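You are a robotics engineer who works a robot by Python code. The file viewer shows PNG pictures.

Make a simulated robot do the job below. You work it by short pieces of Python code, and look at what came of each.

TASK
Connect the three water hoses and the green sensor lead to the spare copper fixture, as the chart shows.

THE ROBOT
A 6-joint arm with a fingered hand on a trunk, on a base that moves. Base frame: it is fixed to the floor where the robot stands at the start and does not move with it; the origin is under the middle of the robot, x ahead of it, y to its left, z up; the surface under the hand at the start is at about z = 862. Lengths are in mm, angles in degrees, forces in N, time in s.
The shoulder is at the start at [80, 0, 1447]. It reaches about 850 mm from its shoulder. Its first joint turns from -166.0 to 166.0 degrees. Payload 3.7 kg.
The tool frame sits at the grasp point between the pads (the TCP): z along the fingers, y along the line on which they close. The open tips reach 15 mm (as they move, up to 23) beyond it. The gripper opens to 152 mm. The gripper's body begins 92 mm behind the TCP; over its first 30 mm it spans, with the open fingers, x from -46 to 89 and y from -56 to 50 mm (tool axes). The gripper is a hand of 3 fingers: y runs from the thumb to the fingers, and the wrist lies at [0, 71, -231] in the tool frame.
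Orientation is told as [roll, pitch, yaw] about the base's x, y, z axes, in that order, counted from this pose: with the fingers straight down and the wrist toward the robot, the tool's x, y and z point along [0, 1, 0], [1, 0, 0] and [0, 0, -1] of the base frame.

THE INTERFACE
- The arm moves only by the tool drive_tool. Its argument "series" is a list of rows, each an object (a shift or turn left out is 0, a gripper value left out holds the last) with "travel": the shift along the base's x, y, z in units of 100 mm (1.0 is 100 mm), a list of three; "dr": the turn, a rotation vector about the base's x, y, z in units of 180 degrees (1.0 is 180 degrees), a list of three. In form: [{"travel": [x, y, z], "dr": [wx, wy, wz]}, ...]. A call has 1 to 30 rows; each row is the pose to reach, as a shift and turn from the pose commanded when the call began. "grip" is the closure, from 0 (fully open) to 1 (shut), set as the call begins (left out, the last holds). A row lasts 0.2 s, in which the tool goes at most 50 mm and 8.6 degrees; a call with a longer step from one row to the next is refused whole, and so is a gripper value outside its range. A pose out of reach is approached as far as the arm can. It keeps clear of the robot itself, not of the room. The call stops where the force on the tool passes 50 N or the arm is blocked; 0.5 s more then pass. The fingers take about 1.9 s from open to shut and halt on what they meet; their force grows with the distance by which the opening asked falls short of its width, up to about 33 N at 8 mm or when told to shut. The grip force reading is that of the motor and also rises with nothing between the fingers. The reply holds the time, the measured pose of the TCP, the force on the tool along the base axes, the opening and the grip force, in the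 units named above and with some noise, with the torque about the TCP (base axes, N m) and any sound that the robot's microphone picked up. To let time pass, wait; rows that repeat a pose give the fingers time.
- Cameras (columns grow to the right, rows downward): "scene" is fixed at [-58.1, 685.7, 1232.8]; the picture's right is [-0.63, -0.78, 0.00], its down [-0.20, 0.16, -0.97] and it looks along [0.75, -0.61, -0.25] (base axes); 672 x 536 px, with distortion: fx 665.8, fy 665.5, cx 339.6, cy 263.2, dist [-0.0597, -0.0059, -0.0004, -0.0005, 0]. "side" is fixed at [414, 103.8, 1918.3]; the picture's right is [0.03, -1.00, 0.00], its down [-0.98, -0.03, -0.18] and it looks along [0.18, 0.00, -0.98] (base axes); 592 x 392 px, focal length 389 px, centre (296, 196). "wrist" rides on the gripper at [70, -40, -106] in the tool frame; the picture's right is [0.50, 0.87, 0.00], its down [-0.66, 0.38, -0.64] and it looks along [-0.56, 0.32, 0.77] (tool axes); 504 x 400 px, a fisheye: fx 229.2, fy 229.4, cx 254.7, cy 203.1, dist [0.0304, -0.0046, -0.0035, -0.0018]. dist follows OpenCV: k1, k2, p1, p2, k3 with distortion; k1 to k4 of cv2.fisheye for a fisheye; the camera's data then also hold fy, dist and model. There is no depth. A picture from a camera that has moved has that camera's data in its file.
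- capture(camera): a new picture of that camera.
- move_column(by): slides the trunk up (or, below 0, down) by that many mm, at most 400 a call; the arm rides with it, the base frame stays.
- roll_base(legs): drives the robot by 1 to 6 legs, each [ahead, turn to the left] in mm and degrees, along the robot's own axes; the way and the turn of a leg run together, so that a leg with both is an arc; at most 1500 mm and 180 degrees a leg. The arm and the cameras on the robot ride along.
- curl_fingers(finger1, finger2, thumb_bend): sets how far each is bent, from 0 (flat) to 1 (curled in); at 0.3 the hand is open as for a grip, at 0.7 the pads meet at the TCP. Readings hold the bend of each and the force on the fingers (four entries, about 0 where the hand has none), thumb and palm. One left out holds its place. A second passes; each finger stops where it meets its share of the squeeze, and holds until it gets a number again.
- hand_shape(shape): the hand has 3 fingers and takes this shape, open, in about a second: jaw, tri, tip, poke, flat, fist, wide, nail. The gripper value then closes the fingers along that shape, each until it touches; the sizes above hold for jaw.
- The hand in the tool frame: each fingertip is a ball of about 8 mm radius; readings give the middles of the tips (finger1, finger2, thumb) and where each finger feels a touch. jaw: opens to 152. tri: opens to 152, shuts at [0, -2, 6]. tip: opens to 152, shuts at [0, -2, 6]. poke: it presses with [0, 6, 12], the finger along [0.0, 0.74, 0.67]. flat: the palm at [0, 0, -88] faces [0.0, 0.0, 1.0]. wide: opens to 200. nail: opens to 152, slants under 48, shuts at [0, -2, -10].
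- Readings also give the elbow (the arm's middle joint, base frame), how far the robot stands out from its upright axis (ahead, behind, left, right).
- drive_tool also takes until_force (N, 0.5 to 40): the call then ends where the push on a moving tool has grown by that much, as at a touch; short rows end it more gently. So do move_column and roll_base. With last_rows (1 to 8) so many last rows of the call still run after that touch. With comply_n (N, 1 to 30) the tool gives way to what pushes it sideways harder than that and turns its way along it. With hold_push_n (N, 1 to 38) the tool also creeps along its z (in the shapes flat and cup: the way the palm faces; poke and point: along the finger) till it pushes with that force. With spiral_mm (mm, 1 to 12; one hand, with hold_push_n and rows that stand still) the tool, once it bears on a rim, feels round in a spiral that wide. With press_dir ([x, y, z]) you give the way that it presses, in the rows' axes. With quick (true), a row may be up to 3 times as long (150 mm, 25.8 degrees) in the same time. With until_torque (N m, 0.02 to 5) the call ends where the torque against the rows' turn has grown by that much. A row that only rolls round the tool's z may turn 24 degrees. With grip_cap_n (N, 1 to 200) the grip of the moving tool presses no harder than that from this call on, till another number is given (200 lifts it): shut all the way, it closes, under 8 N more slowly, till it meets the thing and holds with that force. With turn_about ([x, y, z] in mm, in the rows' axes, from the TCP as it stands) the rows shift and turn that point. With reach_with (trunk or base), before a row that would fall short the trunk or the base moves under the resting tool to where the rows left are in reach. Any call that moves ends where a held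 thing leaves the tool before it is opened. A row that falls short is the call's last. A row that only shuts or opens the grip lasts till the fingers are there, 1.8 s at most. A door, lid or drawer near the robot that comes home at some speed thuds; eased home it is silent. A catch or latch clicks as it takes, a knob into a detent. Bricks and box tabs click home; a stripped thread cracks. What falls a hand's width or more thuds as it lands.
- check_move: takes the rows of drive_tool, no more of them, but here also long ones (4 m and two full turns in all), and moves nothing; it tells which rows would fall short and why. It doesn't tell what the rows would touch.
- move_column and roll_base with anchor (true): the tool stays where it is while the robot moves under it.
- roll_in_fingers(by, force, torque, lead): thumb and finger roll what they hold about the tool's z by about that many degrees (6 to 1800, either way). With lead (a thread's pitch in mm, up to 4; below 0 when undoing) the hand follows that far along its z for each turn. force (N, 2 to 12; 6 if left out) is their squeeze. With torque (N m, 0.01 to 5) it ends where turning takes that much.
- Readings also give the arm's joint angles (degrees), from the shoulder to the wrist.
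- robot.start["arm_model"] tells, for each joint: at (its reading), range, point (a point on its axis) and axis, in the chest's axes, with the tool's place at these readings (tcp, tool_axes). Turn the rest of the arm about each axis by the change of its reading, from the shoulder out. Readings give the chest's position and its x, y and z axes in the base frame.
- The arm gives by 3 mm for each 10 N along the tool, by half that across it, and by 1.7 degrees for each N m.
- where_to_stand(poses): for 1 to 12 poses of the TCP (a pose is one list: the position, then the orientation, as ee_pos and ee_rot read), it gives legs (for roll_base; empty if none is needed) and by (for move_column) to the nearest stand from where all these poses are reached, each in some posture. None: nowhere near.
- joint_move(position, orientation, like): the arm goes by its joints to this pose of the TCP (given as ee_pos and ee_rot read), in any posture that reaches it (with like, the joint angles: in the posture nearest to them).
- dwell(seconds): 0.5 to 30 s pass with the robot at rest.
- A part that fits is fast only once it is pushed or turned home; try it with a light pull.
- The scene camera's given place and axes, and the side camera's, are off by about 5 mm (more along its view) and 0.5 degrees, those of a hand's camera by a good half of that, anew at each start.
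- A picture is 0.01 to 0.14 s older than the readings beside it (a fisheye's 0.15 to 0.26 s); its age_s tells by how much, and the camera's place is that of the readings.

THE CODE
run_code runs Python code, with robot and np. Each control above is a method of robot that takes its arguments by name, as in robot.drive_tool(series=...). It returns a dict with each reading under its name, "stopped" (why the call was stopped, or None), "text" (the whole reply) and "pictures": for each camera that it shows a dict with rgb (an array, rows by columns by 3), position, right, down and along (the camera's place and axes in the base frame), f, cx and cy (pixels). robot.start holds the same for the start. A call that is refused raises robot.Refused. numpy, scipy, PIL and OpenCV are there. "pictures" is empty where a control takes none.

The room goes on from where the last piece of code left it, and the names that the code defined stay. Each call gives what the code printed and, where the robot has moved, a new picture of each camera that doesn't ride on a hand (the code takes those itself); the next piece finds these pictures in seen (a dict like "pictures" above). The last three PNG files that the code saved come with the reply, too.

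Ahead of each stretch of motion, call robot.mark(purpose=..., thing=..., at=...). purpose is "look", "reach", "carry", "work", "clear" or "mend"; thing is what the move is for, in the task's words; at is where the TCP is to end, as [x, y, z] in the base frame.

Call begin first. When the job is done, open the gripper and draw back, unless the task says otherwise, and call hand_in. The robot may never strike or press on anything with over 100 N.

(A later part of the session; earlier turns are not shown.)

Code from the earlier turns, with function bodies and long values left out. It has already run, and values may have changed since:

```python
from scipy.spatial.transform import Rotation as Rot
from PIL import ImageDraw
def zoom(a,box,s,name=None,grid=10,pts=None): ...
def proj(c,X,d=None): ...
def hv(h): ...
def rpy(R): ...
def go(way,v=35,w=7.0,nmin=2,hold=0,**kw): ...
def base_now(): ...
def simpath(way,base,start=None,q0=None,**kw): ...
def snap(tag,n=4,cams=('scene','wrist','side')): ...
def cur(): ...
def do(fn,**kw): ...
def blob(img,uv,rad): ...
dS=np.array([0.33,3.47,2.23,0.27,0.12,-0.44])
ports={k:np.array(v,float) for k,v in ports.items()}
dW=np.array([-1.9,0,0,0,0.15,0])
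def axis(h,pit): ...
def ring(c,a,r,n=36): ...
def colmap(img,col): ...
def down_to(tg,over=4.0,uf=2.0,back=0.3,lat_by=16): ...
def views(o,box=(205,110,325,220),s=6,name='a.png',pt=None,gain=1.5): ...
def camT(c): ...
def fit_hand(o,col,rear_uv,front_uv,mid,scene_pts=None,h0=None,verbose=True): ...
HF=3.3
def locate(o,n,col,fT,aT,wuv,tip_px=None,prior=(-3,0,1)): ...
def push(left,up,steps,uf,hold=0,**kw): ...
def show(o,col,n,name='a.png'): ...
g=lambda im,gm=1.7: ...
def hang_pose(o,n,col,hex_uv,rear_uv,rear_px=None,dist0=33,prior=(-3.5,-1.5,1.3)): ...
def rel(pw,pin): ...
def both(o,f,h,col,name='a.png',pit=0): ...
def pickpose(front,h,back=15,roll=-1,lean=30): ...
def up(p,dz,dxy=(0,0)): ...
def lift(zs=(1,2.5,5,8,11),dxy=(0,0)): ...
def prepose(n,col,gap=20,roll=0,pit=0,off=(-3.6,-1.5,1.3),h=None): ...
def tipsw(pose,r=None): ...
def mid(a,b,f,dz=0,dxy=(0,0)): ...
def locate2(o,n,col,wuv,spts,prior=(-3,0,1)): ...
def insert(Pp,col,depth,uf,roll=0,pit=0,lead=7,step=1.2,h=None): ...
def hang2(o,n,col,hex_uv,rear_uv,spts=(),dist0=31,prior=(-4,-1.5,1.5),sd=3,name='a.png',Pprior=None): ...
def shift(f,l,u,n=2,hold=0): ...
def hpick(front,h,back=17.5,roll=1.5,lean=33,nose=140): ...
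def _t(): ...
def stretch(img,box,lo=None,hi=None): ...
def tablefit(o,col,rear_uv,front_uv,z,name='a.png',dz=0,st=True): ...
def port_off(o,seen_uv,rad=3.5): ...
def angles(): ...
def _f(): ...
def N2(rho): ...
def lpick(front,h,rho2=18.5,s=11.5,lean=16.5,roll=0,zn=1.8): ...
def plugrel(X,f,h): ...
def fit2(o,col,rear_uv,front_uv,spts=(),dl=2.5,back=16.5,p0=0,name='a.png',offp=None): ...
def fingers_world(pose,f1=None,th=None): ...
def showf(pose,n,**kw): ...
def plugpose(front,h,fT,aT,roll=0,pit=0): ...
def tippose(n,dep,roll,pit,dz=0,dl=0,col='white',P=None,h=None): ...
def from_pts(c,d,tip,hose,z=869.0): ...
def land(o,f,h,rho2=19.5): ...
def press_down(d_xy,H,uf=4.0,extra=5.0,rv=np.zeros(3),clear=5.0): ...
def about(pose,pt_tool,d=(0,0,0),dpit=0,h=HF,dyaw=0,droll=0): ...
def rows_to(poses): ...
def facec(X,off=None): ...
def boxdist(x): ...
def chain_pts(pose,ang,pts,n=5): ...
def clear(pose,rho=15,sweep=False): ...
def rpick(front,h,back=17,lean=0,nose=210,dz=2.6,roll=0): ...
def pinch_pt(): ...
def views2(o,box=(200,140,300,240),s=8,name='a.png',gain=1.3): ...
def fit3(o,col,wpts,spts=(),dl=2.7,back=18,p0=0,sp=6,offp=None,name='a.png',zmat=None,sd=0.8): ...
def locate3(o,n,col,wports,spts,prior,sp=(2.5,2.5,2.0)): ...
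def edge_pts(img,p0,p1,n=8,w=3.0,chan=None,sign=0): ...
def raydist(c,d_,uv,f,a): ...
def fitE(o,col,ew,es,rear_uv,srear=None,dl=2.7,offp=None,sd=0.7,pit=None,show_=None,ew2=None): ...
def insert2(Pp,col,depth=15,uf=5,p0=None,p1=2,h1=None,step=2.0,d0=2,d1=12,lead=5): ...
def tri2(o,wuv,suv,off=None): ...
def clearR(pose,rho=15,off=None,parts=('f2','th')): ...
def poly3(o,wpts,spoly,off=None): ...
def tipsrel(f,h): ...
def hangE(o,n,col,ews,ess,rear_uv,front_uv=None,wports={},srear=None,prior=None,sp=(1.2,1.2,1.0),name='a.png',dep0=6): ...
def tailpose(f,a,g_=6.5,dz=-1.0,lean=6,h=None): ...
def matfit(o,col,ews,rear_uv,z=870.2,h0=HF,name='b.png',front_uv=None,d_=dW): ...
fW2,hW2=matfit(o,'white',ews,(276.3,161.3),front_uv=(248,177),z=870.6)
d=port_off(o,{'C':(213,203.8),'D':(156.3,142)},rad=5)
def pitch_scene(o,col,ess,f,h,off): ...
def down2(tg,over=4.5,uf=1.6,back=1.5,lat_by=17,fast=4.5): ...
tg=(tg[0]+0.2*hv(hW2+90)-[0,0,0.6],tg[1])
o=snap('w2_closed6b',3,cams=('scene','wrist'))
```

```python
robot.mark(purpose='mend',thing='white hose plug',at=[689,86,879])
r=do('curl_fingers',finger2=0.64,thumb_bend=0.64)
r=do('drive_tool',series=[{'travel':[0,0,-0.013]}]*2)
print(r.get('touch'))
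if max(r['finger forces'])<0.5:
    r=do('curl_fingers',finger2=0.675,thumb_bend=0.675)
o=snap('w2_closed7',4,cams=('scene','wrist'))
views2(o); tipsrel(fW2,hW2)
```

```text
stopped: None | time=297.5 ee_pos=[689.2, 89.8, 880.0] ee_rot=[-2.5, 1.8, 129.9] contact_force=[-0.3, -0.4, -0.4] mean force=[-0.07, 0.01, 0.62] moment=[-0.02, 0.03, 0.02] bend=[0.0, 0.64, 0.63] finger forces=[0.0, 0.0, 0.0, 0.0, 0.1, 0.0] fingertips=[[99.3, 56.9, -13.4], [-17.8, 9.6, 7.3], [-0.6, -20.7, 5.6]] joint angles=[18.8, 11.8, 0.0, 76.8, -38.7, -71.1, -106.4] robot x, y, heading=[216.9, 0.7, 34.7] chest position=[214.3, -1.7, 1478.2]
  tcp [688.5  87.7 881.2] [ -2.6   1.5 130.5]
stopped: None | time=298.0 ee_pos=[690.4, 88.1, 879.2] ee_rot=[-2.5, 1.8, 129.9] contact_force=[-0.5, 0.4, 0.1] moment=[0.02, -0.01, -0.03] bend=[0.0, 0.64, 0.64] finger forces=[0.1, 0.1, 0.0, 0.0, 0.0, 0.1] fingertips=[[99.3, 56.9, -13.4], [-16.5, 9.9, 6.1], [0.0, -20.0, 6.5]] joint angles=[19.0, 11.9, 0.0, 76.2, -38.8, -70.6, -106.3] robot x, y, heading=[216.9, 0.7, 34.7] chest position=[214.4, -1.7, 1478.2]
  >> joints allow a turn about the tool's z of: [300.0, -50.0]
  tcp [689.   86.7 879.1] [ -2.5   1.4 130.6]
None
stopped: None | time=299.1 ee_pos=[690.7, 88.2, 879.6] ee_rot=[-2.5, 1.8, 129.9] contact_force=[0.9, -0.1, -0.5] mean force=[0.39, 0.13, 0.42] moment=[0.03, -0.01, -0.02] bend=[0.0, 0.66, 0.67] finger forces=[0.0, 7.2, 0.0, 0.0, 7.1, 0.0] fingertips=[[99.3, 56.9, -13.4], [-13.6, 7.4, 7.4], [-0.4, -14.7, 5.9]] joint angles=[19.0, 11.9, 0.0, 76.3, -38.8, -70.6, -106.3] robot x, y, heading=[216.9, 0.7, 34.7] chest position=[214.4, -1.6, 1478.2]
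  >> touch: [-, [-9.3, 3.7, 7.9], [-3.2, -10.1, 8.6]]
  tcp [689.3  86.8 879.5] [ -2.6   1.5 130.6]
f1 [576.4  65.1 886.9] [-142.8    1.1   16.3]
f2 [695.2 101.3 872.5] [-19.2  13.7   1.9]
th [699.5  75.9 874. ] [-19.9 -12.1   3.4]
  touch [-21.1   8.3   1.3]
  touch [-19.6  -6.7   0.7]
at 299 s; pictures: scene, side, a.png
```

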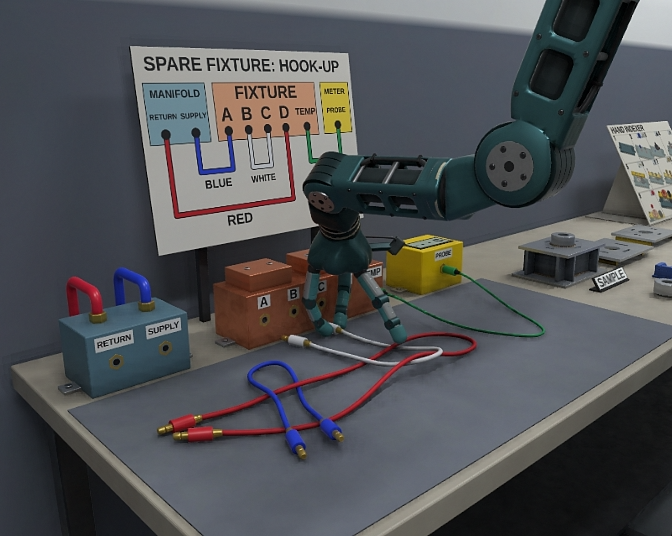

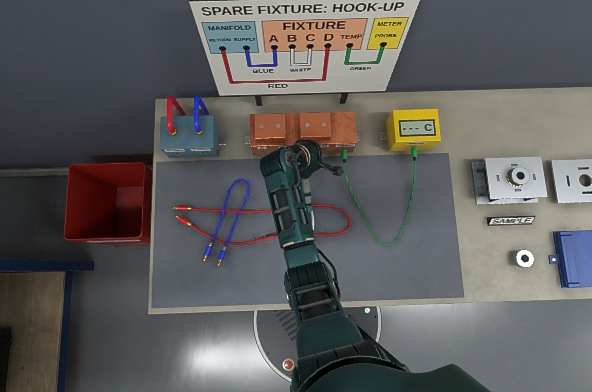

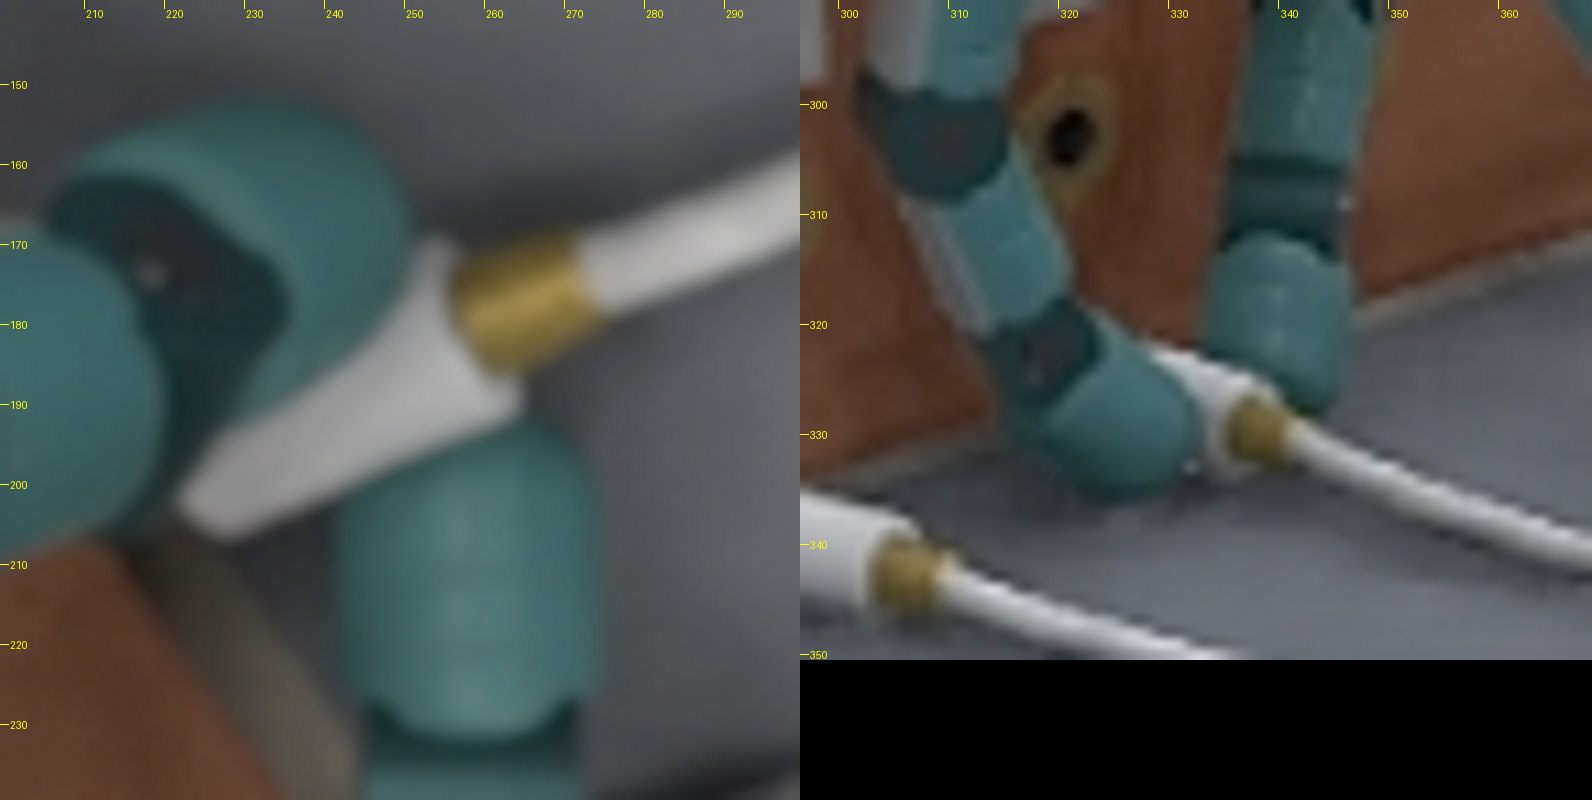

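```python
ew=edge_pts(o['wrist']['rgb'],(231,206),(262,192.5),n=12)
fT,aT,offS=fitE(o,'white',ew,None,(259.0,179.9),(340.7,329.8),dl=2.4,pit=0)
PC=ports['C']+np.array([-2.3,-1.2,2.0])
P_,R_=cur(); PC[2]=(P_+R_@fT)[2]+30.6; print(PC)
pre=tippose('C',-6.5,0,-0.5,P=PC,h=2.3,dz=-1.0)
c0=cur(); pp=pinch_pt()
w1=about(c0,pp,d=(-2.5,-0.3,3.5),dpit=0.5,h=8); w2=mid(c0,pre,0.5,dxy=(-2,0))
way=[w1,w2,pre]
print(simpath(way,base_now(),v=8,w=3)[0],pre[0],rpy(pre[1]),clearR(pre))
robot.mark(purpose='carry',thing='white hose plug to port C',at=pre[0].round(0).tolist())
r=go(way,v=8,w=3)
o=snap('w2_pre7',4,cams=('scene','wrist'))
views2(o,box=(135,125,300,255),s=6)
```

```text
front [715.5  91.2 870.3] head 11.2 pitch -0.0 off [ 2.9  2.8 -0.9] dr -0.4 tool [-22.3 -13.4  10.6] rms 0.49 [-0.2  0.8 -1.4 -0.   0.1  0.3  0.2  0.4  0.1  0.5] pinch behind front 18.2 rel lean 3.0 nose 209.4
[733.1  83.2 900.9]
[43, 40, 37, 35, 33] [684.1  81.8 909.5] [ -2.2   1.2 121.7] {'f2': 17.4, 'th': 19.6}
stopped: None | time=300.6 ee_pos=[683.9, 83.9, 909.0] ee_rot=[-1.8, 1.7, 121.2] contact_force=[0.4, -0.7, 0.1] moment=[0.0, 0.01, 0.0] bend=[0.0, 0.66, 0.67] finger forces=[0.0, 7.8, 0.1, 0.0, 7.8, 0.1] fingertips=[[99.3, 56.9, -13.4], [-13.6, 7.4, 7.4], [-0.1, -14.4, 5.6]] joint angles=[18.7, 12.6, 0.0, 82.0, -39.9, -81.9, -103.6] robot x, y, heading=[216.8, 0.7, 34.7] chest position=[214.4, -1.6, 1478.2]
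  >> touch: [-, [-10.2, 2.4, 8.1], [-3.1, -8.9, 6.3]]
  >> joints allow a turn about the tool's z of: [70.0, -60.0]
  tcp [684.2  81.9 908.8] [ -1.9   1.4 121.8]
at 301 s; pictures: scene, side, a.png
```

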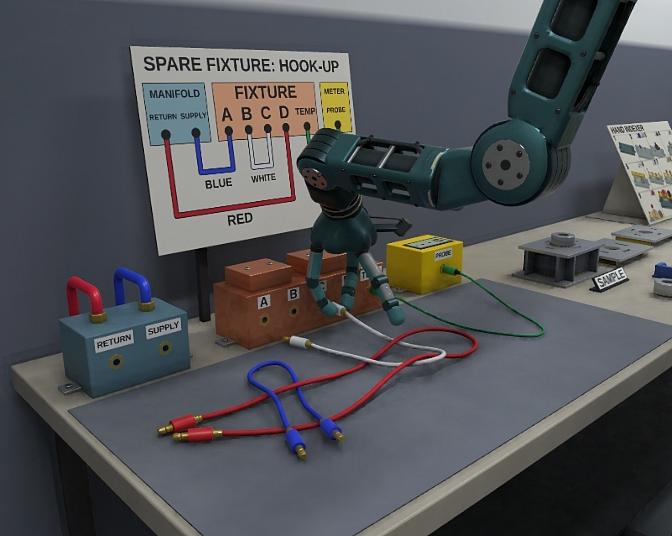

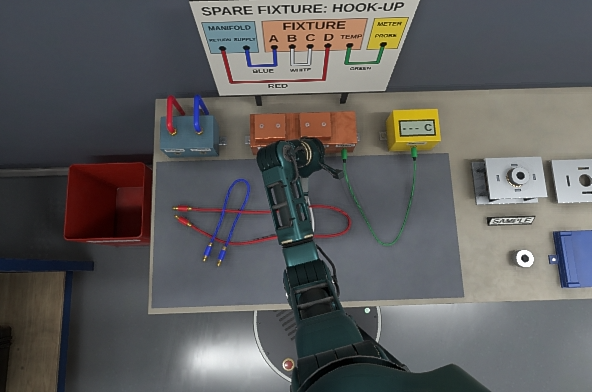

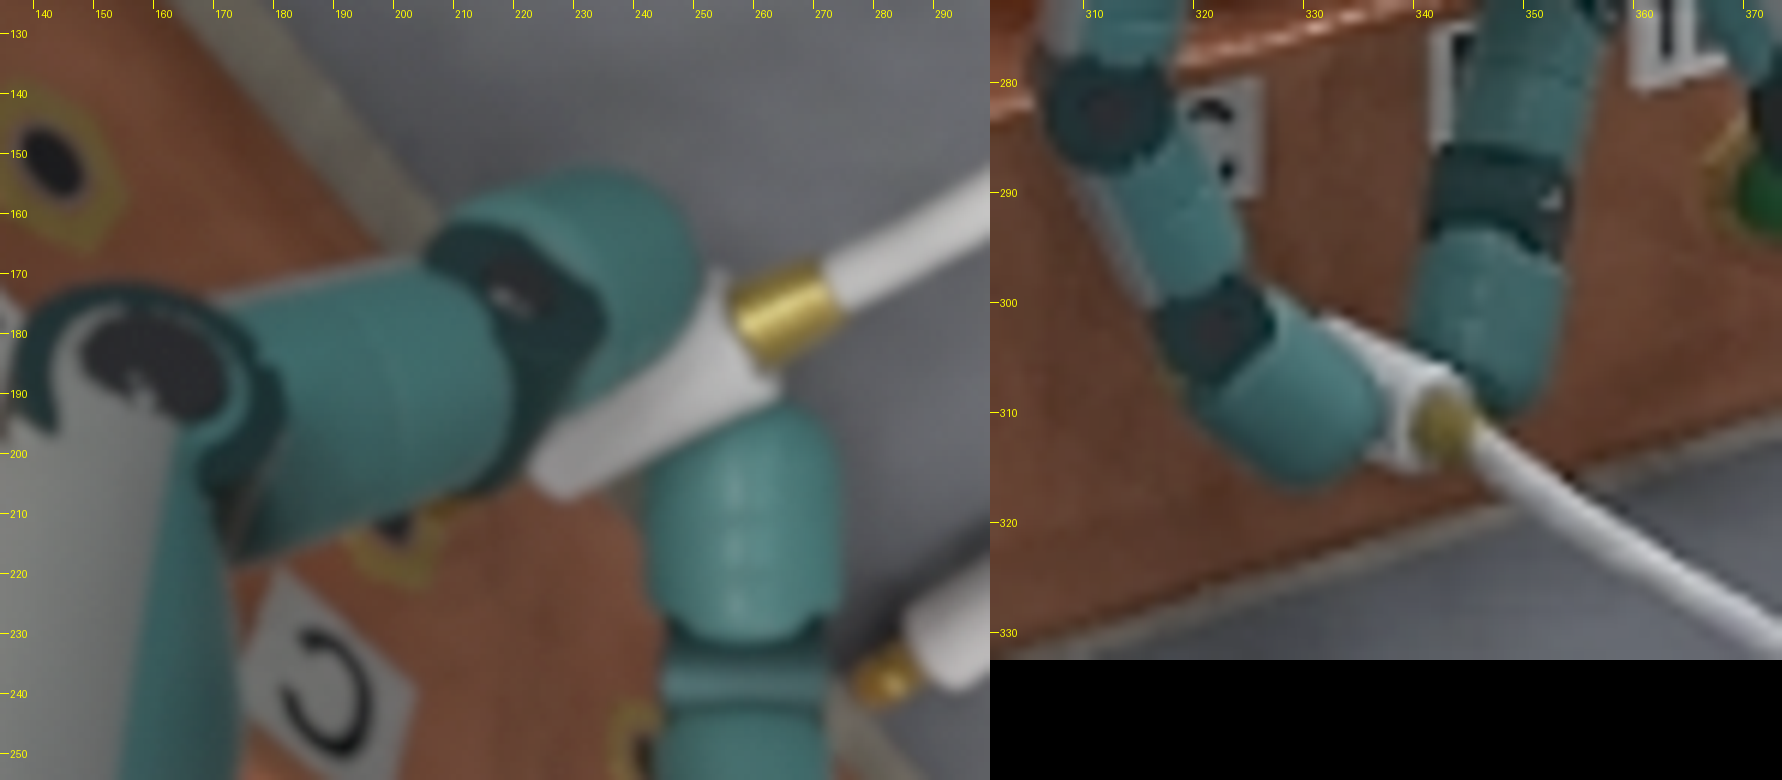

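```python
c=o['wrist']
ew=edge_pts(c['rgb'],(231,206.8),(261,192),n=12); es=edge_pts(o['scene']['rgb'],(333.5,301.7),(342.5,305.7),n=8,w=2)
print(np.polyfit(ew[:,0],ew[:,1],1)[0],np.polyfit(es[:,0],es[:,1],1)[0])
fT,aT,offS=fitE(o,'white',ew,es,(258.8,179.3),(345.3,311.5),dl=2.4,show_='a.png')
wp={'D':(blob(c['rgb'],(143.3,151.3),5),.5),'B':((242.5,250.5),1.2),'C':((200,209.5),1.2)}; print(wp)
P1,d1=locate3(o,'C','white',wp,[],np.array([-2.0,-1.4,2.0]),sp=(1.5,1.5,1.2))
```

```text
-0.5049395580899116 0.43032839576534626
front [710.5  82.4 900.6] head 3.4 pitch 3.0 off [ 2.9  2.4 -0.2] dr -0.5 tool [-22.5 -13.3   9.2] rms 0.53 [ 0.   0.8 -1.6  0.1  0.2  0.4  0.   0.7  0.2  0.5] pinch behind front 18.4 rel lean -0.7 nose 208.4
{'D': (array([143.1, 151.6]), 0.5), 'B': ((242.5, 250.5), 1.2), 'C': ((200, 209.5), 1.2)}
offset [-2.2 -1.3  1.3] port [733.2  83.1 900.1] ahead 6.8 left -0.7 up -1.3 [-0.1  0.1 -0.6  0.3 -0.3  0.2  1.4 -0.9 -0. ]
at 301 s; pictures: a.png
```

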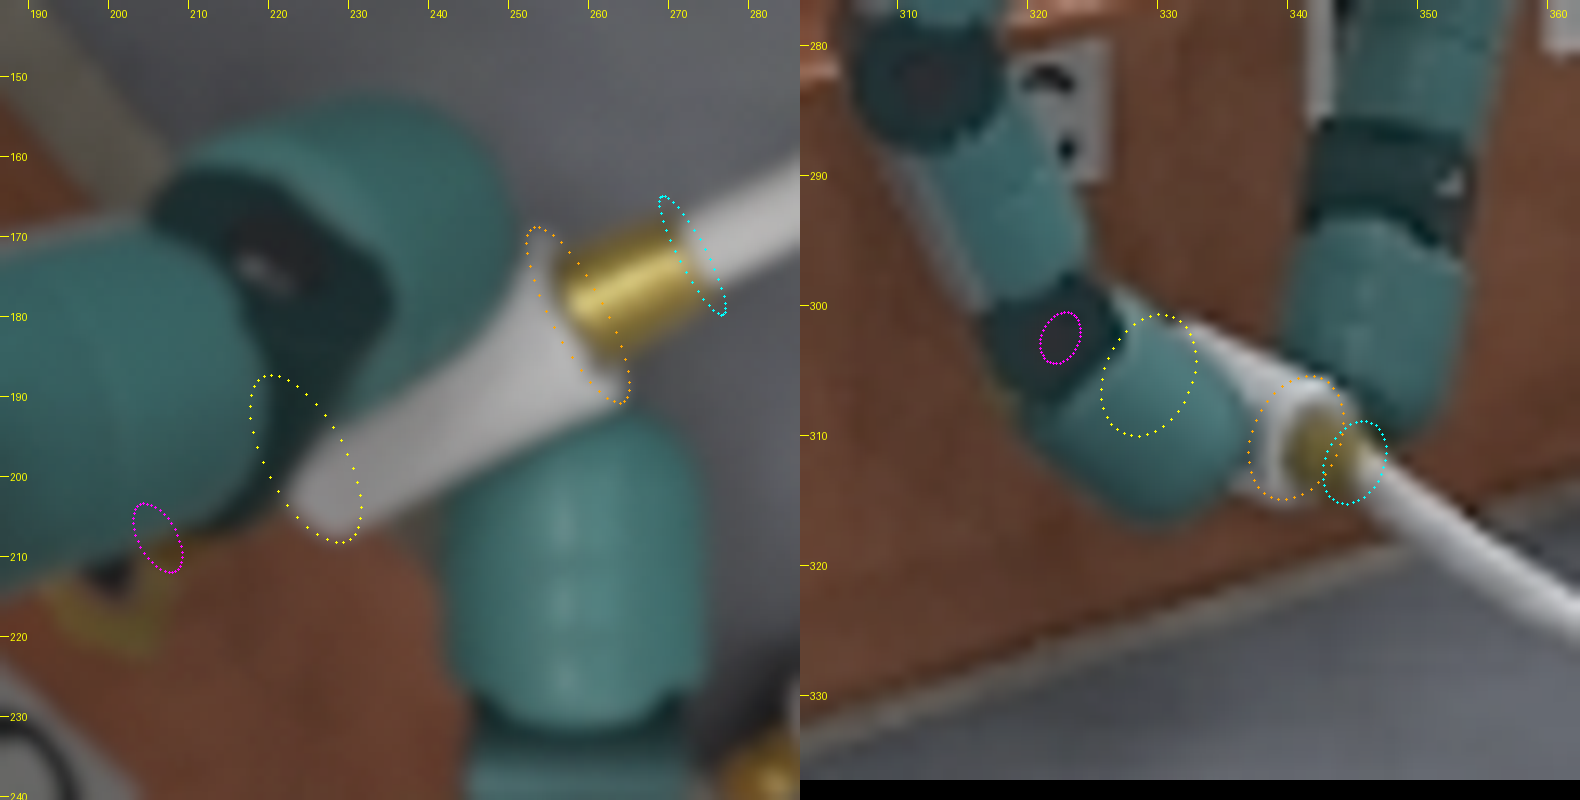

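```python
PC=P1+[0,0,0.3]
for dep in (8,9,10):
    p=plugpose(PC+hv(HF)*dep-axis(3.3,1.3)*16,3.3,fT,aT,0,1.3); print(dep,clearR(p,15,off=d1))
robot.mark(purpose='work',thing='white hose plug into port C',at=(cur()[0]+hv(HF)*15.5).round(0).tolist())
r=insert2(PC,'white',depth=9,uf=4,p0=1.5,p1=1.2,h1=3.3,step=1.5,d0=0,d1=5,lead=4.0)
o=snap('w2_in7',4,cams=('scene','wrist'))
views2(o,box=(135,125,300,255),s=6)
```

```text
8 {'f2': 1.6, 'th': 3.7}
9 {'f2': 0.7, 'th': 2.7}
10 {'f2': -0.2, 'th': 1.8}
stopped: stopped in row 9: the force on the tool changed by as much as was asked; the commanded pose now lies on the row's line, as far along as the tool got | time=303.0 ee_pos=[694.4, 83.2, 908.5] ee_rot=[-0.3, 0.4, 120.8] contact_force=[-0.6, 0.9, -0.2] moment=[0.01, 0.02, 0.01] bend=[0.0, 0.66, 0.67] finger forces=[0.0, 6.6, 0.0, 0.1, 7.3, 0.1] fingertips=[[99.3, 56.9, -13.4], [-13.6, 7.4, 7.4], [-0.1, -14.4, 5.6]] joint angles=[19.5, 15.5, 0.0, 78.0, -38.8, -82.2, -104.3] robot x, y, heading=[216.9, 0.7, 34.7] chest position=[214.3, -1.6, 1478.2]
  >> touch: [-, [-11.1, 3.4, 9.3], [-2.5, -9.4, 7.7]]
  >> joints allow a turn about the tool's z of: [80.0, -50.0]
  >> stopped in row 9: the force on the tool changed by as much as was asked; the commanded pose now lies on the row's line, as far along as the tool got
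  tcp [693.   81.7 908.1] [ -0.5   0.1 121.3]
tip depth 1.9 left -0.3 up -1.1
at 303 s; pictures: scene, side, a.png
```

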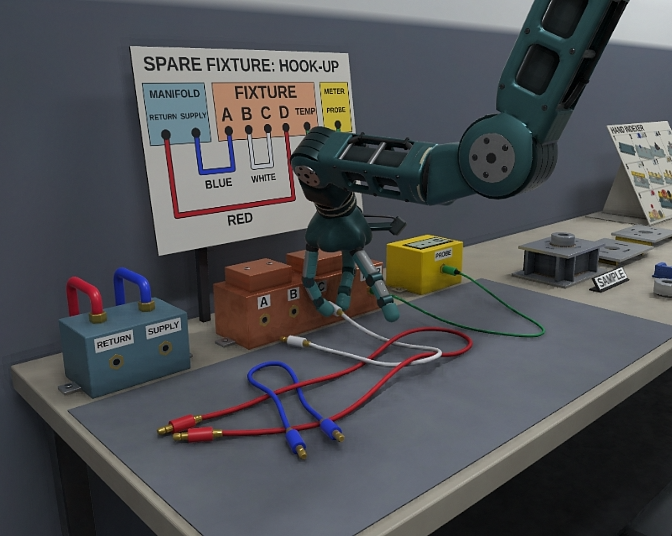

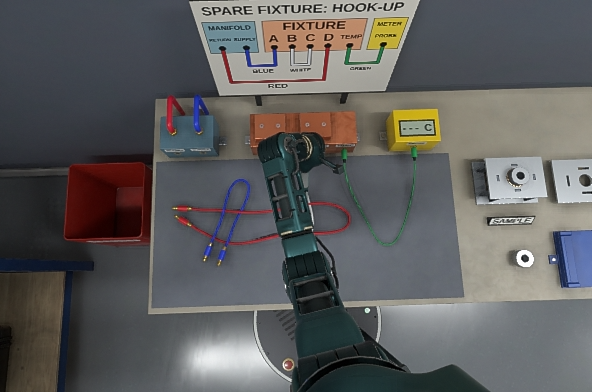

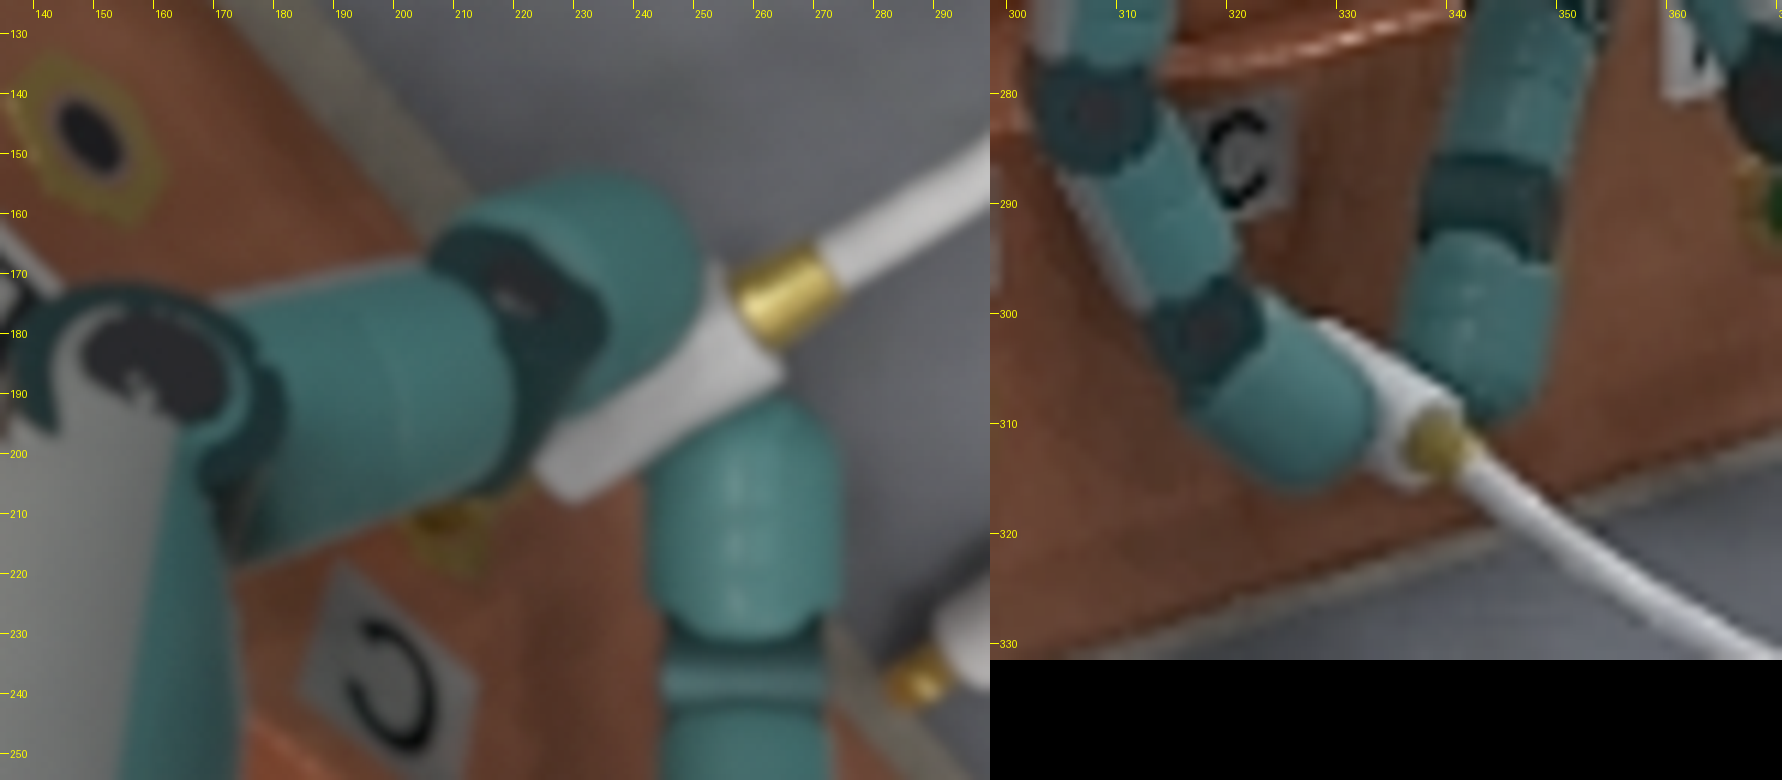

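```python
c=o['wrist']
ew=edge_pts(c['rgb'],(233,207),(262,189.5),n=12); es=edge_pts(o['scene']['rgb'],(330,301.2),(339,306.6),n=8,w=2)
print(np.polyfit(ew[:,0],ew[:,1],1)[0],np.polyfit(es[:,0],es[:,1],1)[0])
fT,aT,offS=fitE(o,'white',ew,es,(259.0,177.0),(341.3,313.2),dl=2.8,show_='a.png')
wp={'D':(blob(c['rgb'],(149.3,147.3),5),.5),'C':((207,207.5),1.5)}; print(wp)
P1,d1=locate3(o,'C','white',wp,[],np.array([-2.4,-1.4,1.5]),sp=(1.2,1.2,1.0))
a=zoom((255*(c['rgb']/255.)**(1/1.8)).astype(np.uint8),(190,185,235,225),22,grid=5); dr=ImageDraw.Draw(a)
for rr in (3.8,9.7):
    for p in (proj(c,ring(P1,hv(HF),rr),dW)-[189.5,184.5])*22: dr.ellipse([p[0]-2,p[1]-2,p[0]+2,p[1]+2],fill='yellow')
a.save('b.png')
```

```text
-0.6210032219018937 0.5515598255338766
front [718.4  82.1 900.7] head 3.8 pitch 8.7 off [ 3.2  3.3 -0.8] dr -0.6 tool [-21.9 -12.9   7.5] rms 0.71 [ 0.2  1.1 -2.   0.8  0.3  0.5  0.4  0.5  0.2  0.6] pinch behind front 17.7 rel lean -8.2 nose 207.5
{'D': (array([149.4, 147.3]), 0.5), 'C': ((207, 207.5), 1.5)}
offset [-1.9 -2.   1.6] port [733.5  82.4 900.4] ahead -0.7 left -0.8 up -2.7 [ 0.4 -0.5  0.1  0.1  0.   0.2 -0. ]
at 303 s; pictures: a.png, b.png
```

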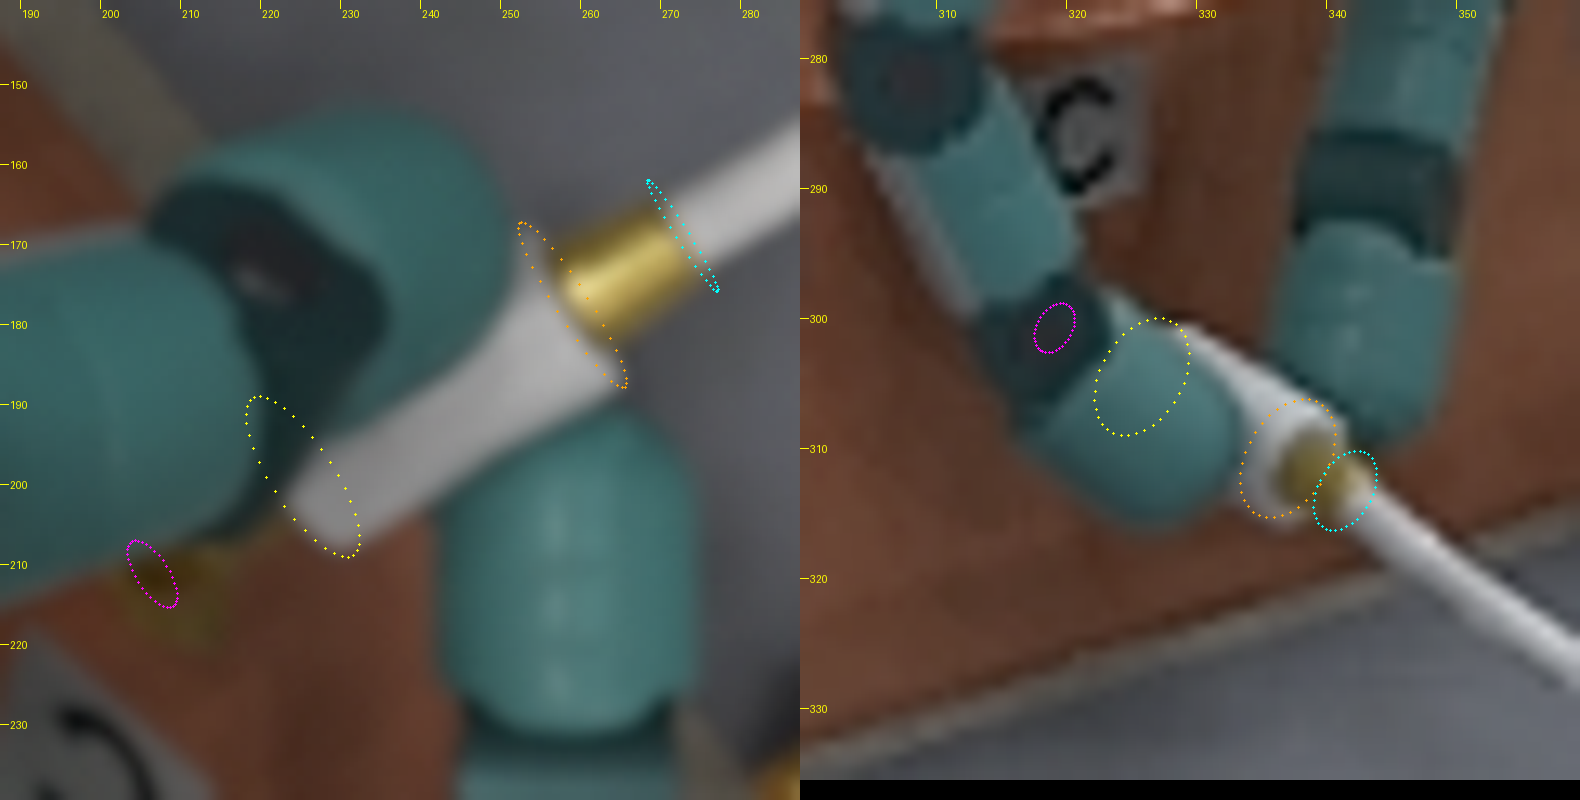

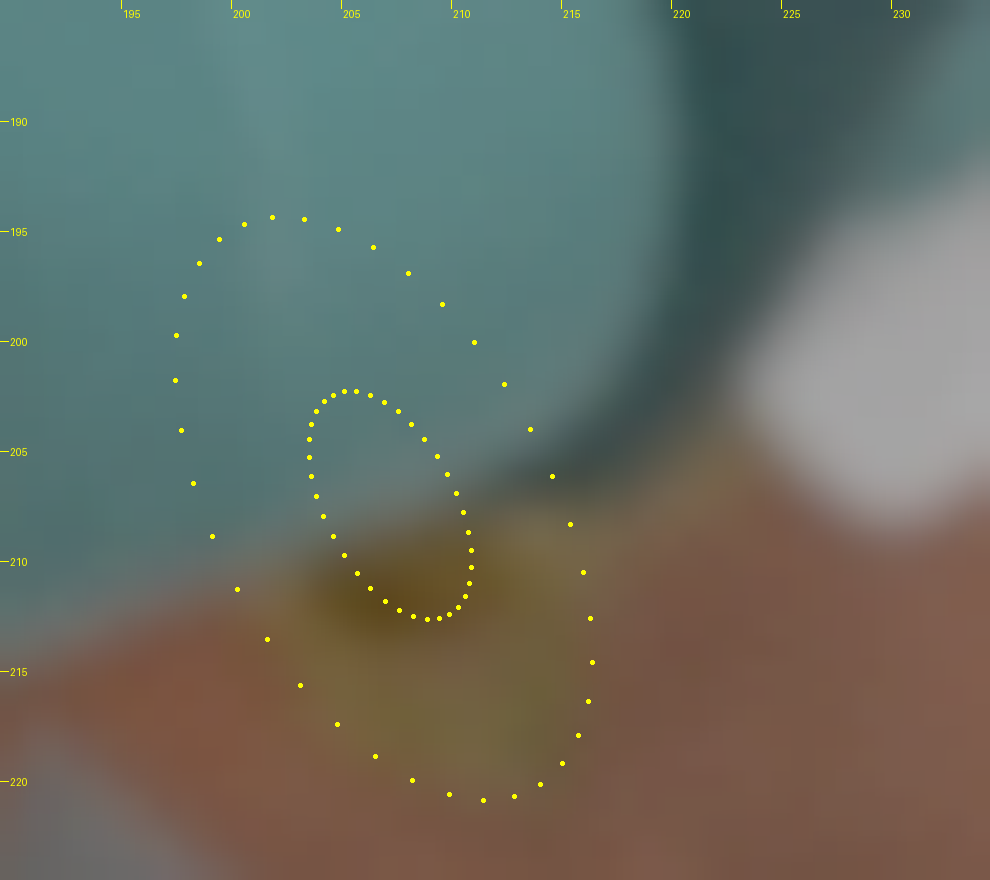

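```python
def steps(lst,uf=None,**kw):
    """lst of (ahead, left, up[, dpitch[, dyaw]]) about the pinch, from the present pose"""
    c0=cur(); pp=pinch_pt()+[0,0,2]
    ps=[about(c0,pp,d=hv(HF)*t[0]+hv(HF+90)*t[1]+np.array([0,0,t[2]]),dpit=t[3] if len(t)>3 else 0,dyaw=t[4] if len(t)>4 else 0) for t in lst]
    if uf: kw['until_force']=uf
    return do('drive_tool',series=rows_to(ps),**kw)
robot.mark(purpose='work',thing='white hose plug into port C',at=(cur()[0]+hv(HF)*2.2-[0,0,3.2]).round(0).tolist())
r=steps([(-1.2,-0.4,-1.6,0,.3),(-1.0,-0.8,-3.2,0,.6),(0.4,-0.8,-3.3,0,.8),(1.5,-0.8,-3.2,0,1),(2.2,-0.8,-3.0,0,1)],uf=3)
o=snap('w2_in8',4,cams=('scene','wrist'))
views2(o,box=(135,125,300,255),s=6)
```

```text
stopped: None | time=304.6 ee_pos=[695.8, 81.5, 905.8] ee_rot=[-0.4, 0.3, 121.9] contact_force=[-0.8, 0.0, -0.9] moment=[-0.04, 0.0, 0.01] bend=[0.0, 0.66, 0.67] finger forces=[0.0, 6.7, 0.0, 0.1, 6.3, 0.0] fingertips=[[99.3, 56.9, -13.4], [-13.1, 7.0, 7.4], [-0.1, -14.4, 5.6]] joint angles=[19.8, 15.8, 0.0, 77.1, -38.6, -80.9, -105.0] robot x, y, heading=[216.8, 0.7, 34.7] chest position=[214.3, -1.5, 1478.2]
  >> touch: [-, [-10.0, 2.0, 8.6], [-2.7, -9.1, 7.6]]
  >> joints allow a turn about the tool's z of: [290.0, -50.0]
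  tcp [696.2  80.9 907.7] [ -0.4   0.  122.4]
at 305 s; pictures: scene, side, a.png
```

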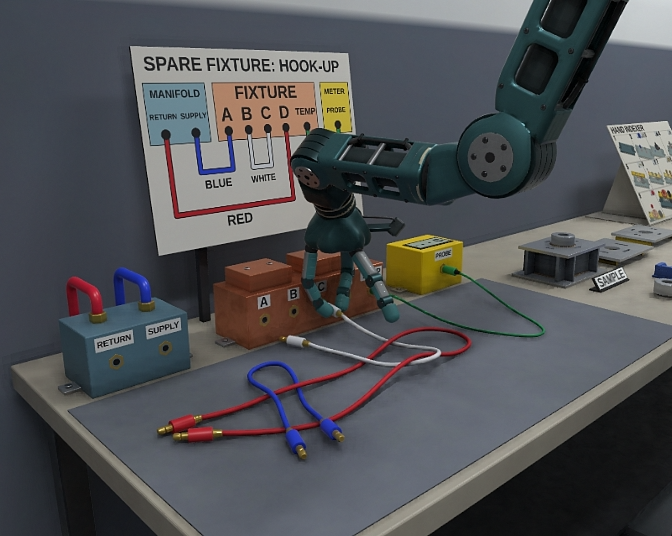

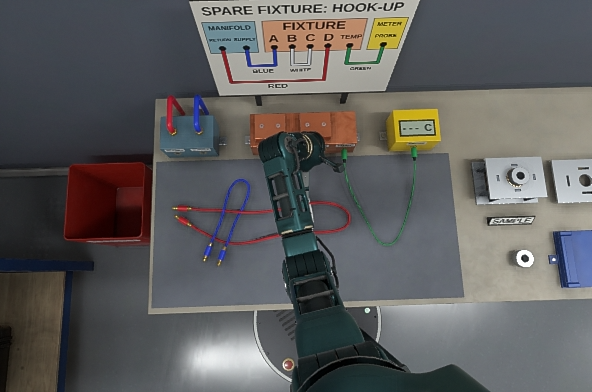

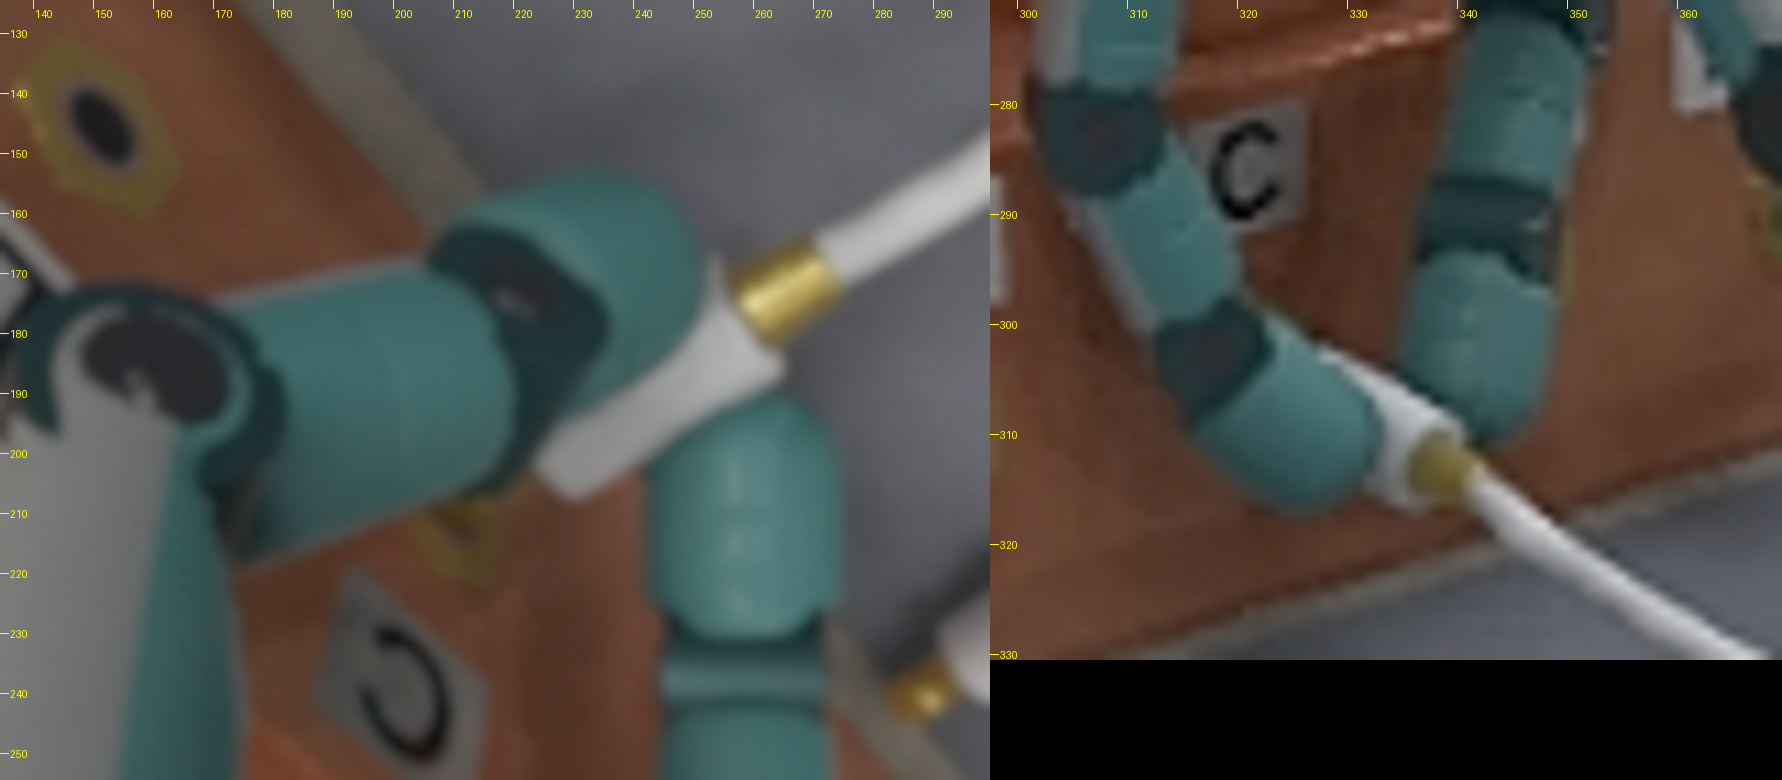

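```python
robot.mark(purpose='work',thing='white hose plug into port C',at=(cur()[0]+hv(HF)*6.2+[0,0,4.9]).round(0).tolist())
r=steps([(a_,0,z_,0,0) for a_,z_ in [(0.4,0.9),(0.8,1.7),(1.2,2.4),(1.6,3.1),(2.1,3.7),(2.8,4.2),(3.6,4.6),(4.5,4.8),(5.4,4.9),(6.2,4.9)]],uf=4)
o=snap('w2_in9',4,cams=('scene','wrist'))
views2(o,box=(135,125,300,255),s=6)
```

```text
stopped: stopped in row 5: the held thing left the tool; the commanded pose is now the measured one | time=306.1 ee_pos=[698.2, 83.6, 909.2] ee_rot=[-0.3, 0.4, 121.9] contact_force=[-0.7, -0.5, -0.3] moment=[0.02, 0.03, -0.02] bend=[0.0, 0.67, 0.67] finger forces=[0.0, 0.0, 0.0, 0.1, 0.0, 0.0] fingertips=[[99.3, 56.9, -13.4], [-11.6, 6.8, 6.0], [-0.1, -14.4, 5.6]] joint angles=[19.6, 16.0, 0.0, 77.5, -38.6, -81.5, -105.2] robot x, y, heading=[216.9, 0.7, 34.7] chest position=[214.3, -1.7, 1478.2]
  >> joints allow a turn about the tool's z of: [90.0, -50.0]
  >> stopped in row 5: the held thing left the tool; the commanded pose is now the measured one
  tcp [697.2  83.  909.5] [ -0.6   0.1 122.4]
at 306 s; pictures: scene, side, a.png
```

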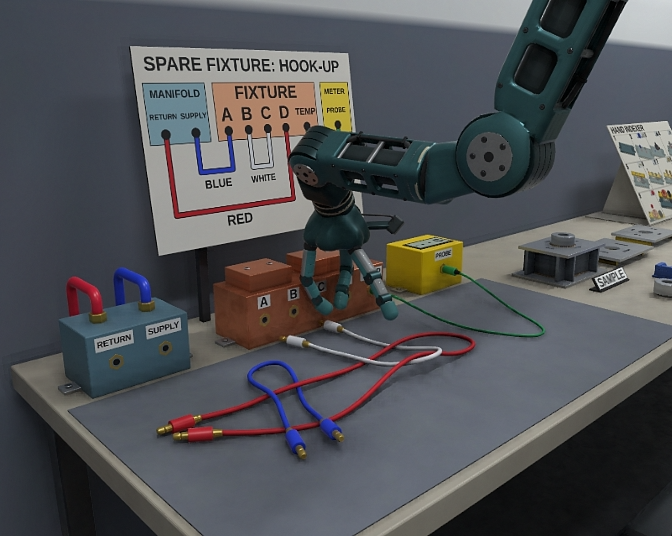

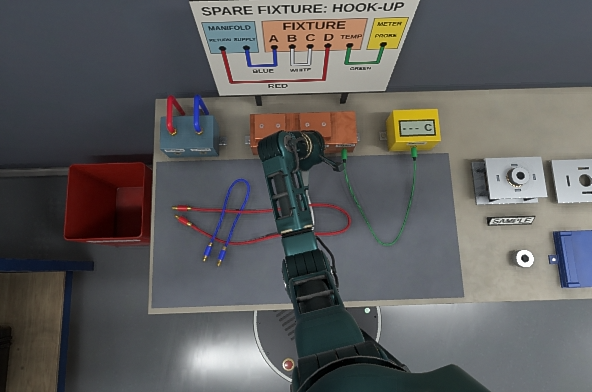

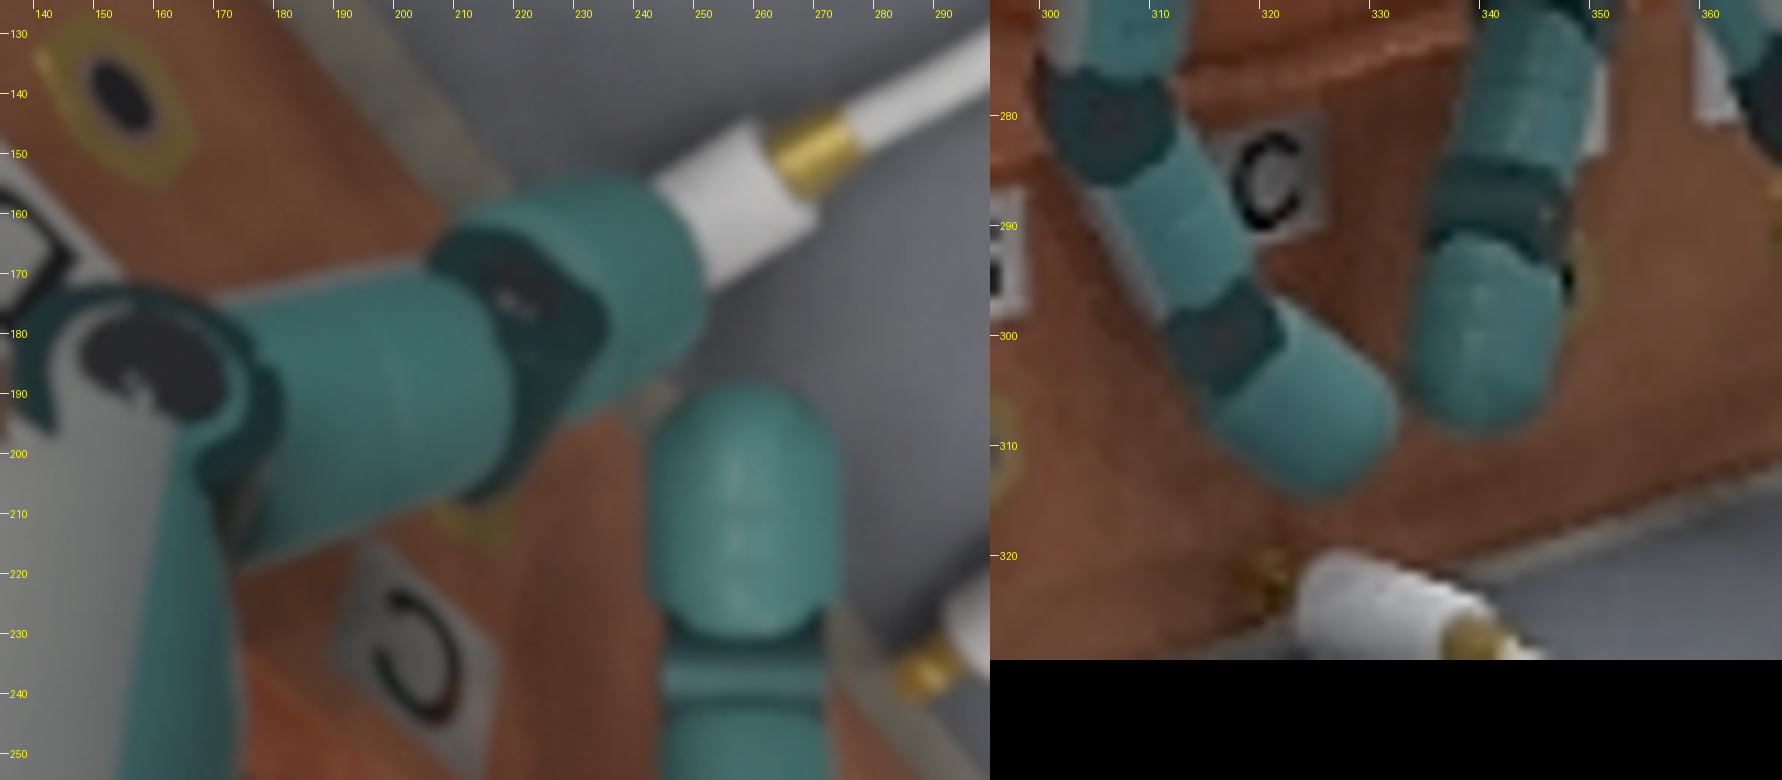

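```python
c=o['wrist']
ews=[edge_pts(c['rgb'],(254,172),(268,163.5),n=6),edge_pts(c['rgb'],(246,153),(257,146),n=5)]
fW2,hW2=matfit(o,'white',ews,(265,153.5),z=870.4)
f_,h_=from_pts(o['scene'],dS,(318.7,321.7),(342.6,329)); print(f_+d1)
tg=rpick(fW2,hW2-0.6,back=20.5,lean=3)
hov=up(tg,21); print(clearR(hov,22,off=d1),hov[0]-cur()[0])
robot.mark(purpose='mend',thing='white hose plug',at=tg[0].round(0).tolist())
r=go([hov],v=6,w=4)
r=do('curl_fingers',finger2=0.632,thumb_bend=0.632)
o=snap('w2_hover8',6,cams=('scene','wrist'))
views2(o,box=(190,130,300,240),s=7)
print(proj(o['wrist'],fW2,dW),proj(o['wrist'],fW2-26*hv(hW2),dW))
```

```text
front [718.1  85.6 870.4] heading 8.5 dr -0.0 rms 0.27 face coords [-15.2 -50.4 -30.4]
front [719.6  87.5 869. ] heading 9.4 length 50.2 tip to face -0.3
[717.7  85.5 870.6]
{'f2': 13.9, 'th': 6.9} [-7.  -1.3 -9.9]
stopped: None | time=307.1 ee_pos=[690.2, 82.7, 899.5] ee_rot=[-2.2, 1.9, 127.5] contact_force=[0.2, -0.1, 0.2] moment=[-0.01, 0.02, 0.01] bend=[0.0, 0.67, 0.67] finger forces=[0.0, 0.1, 0.0, 0.0, 0.1, 0.0] fingertips=[[99.3, 56.9, -13.4], [-11.6, 6.8, 6.0], [-0.1, -14.4, 5.6]] joint angles=[19.6, 11.8, 0.0, 81.0, -38.5, -75.5, -107.8] robot x, y, heading=[216.9, 0.7, 34.7] chest position=[214.3, -1.7, 1478.2]
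  >> joints allow a turn about the tool's z of: [90.0, -50.0]
  tcp [689.1  80.2 900.9] [ -2.5   1.7 128.1]
stopped: None | time=308.0 ee_pos=[690.4, 83.1, 899.4] ee_rot=[-2.5, 1.9, 127.6] contact_force=[-0.4, 0.5, 0.8] mean force=[0.17, 0.26, -0.09] moment=[-0.02, -0.03, 0.0] bend=[0.0, 0.63, 0.64] finger forces=[0.1, 0.0, 0.1, 0.0, 0.1, 0.1] fingertips=[[99.3, 56.9, -13.4], [-19.3, 12.3, 5.2], [0.5, -20.9, 7.1]] joint angles=[19.6, 11.8, 0.0, 81.0, -38.6, -75.5, -107.7] robot x, y, heading=[216.8, 0.7, 34.7] chest position=[214.3, -1.6, 1478.2]
  tcp [689.4  80.5 900.7] [ -2.5   1.7 128.1]
[[227.7 180.6]] [[258.2 165.8]]
at 308 s; pictures: scene, side, b.png, a.png
```

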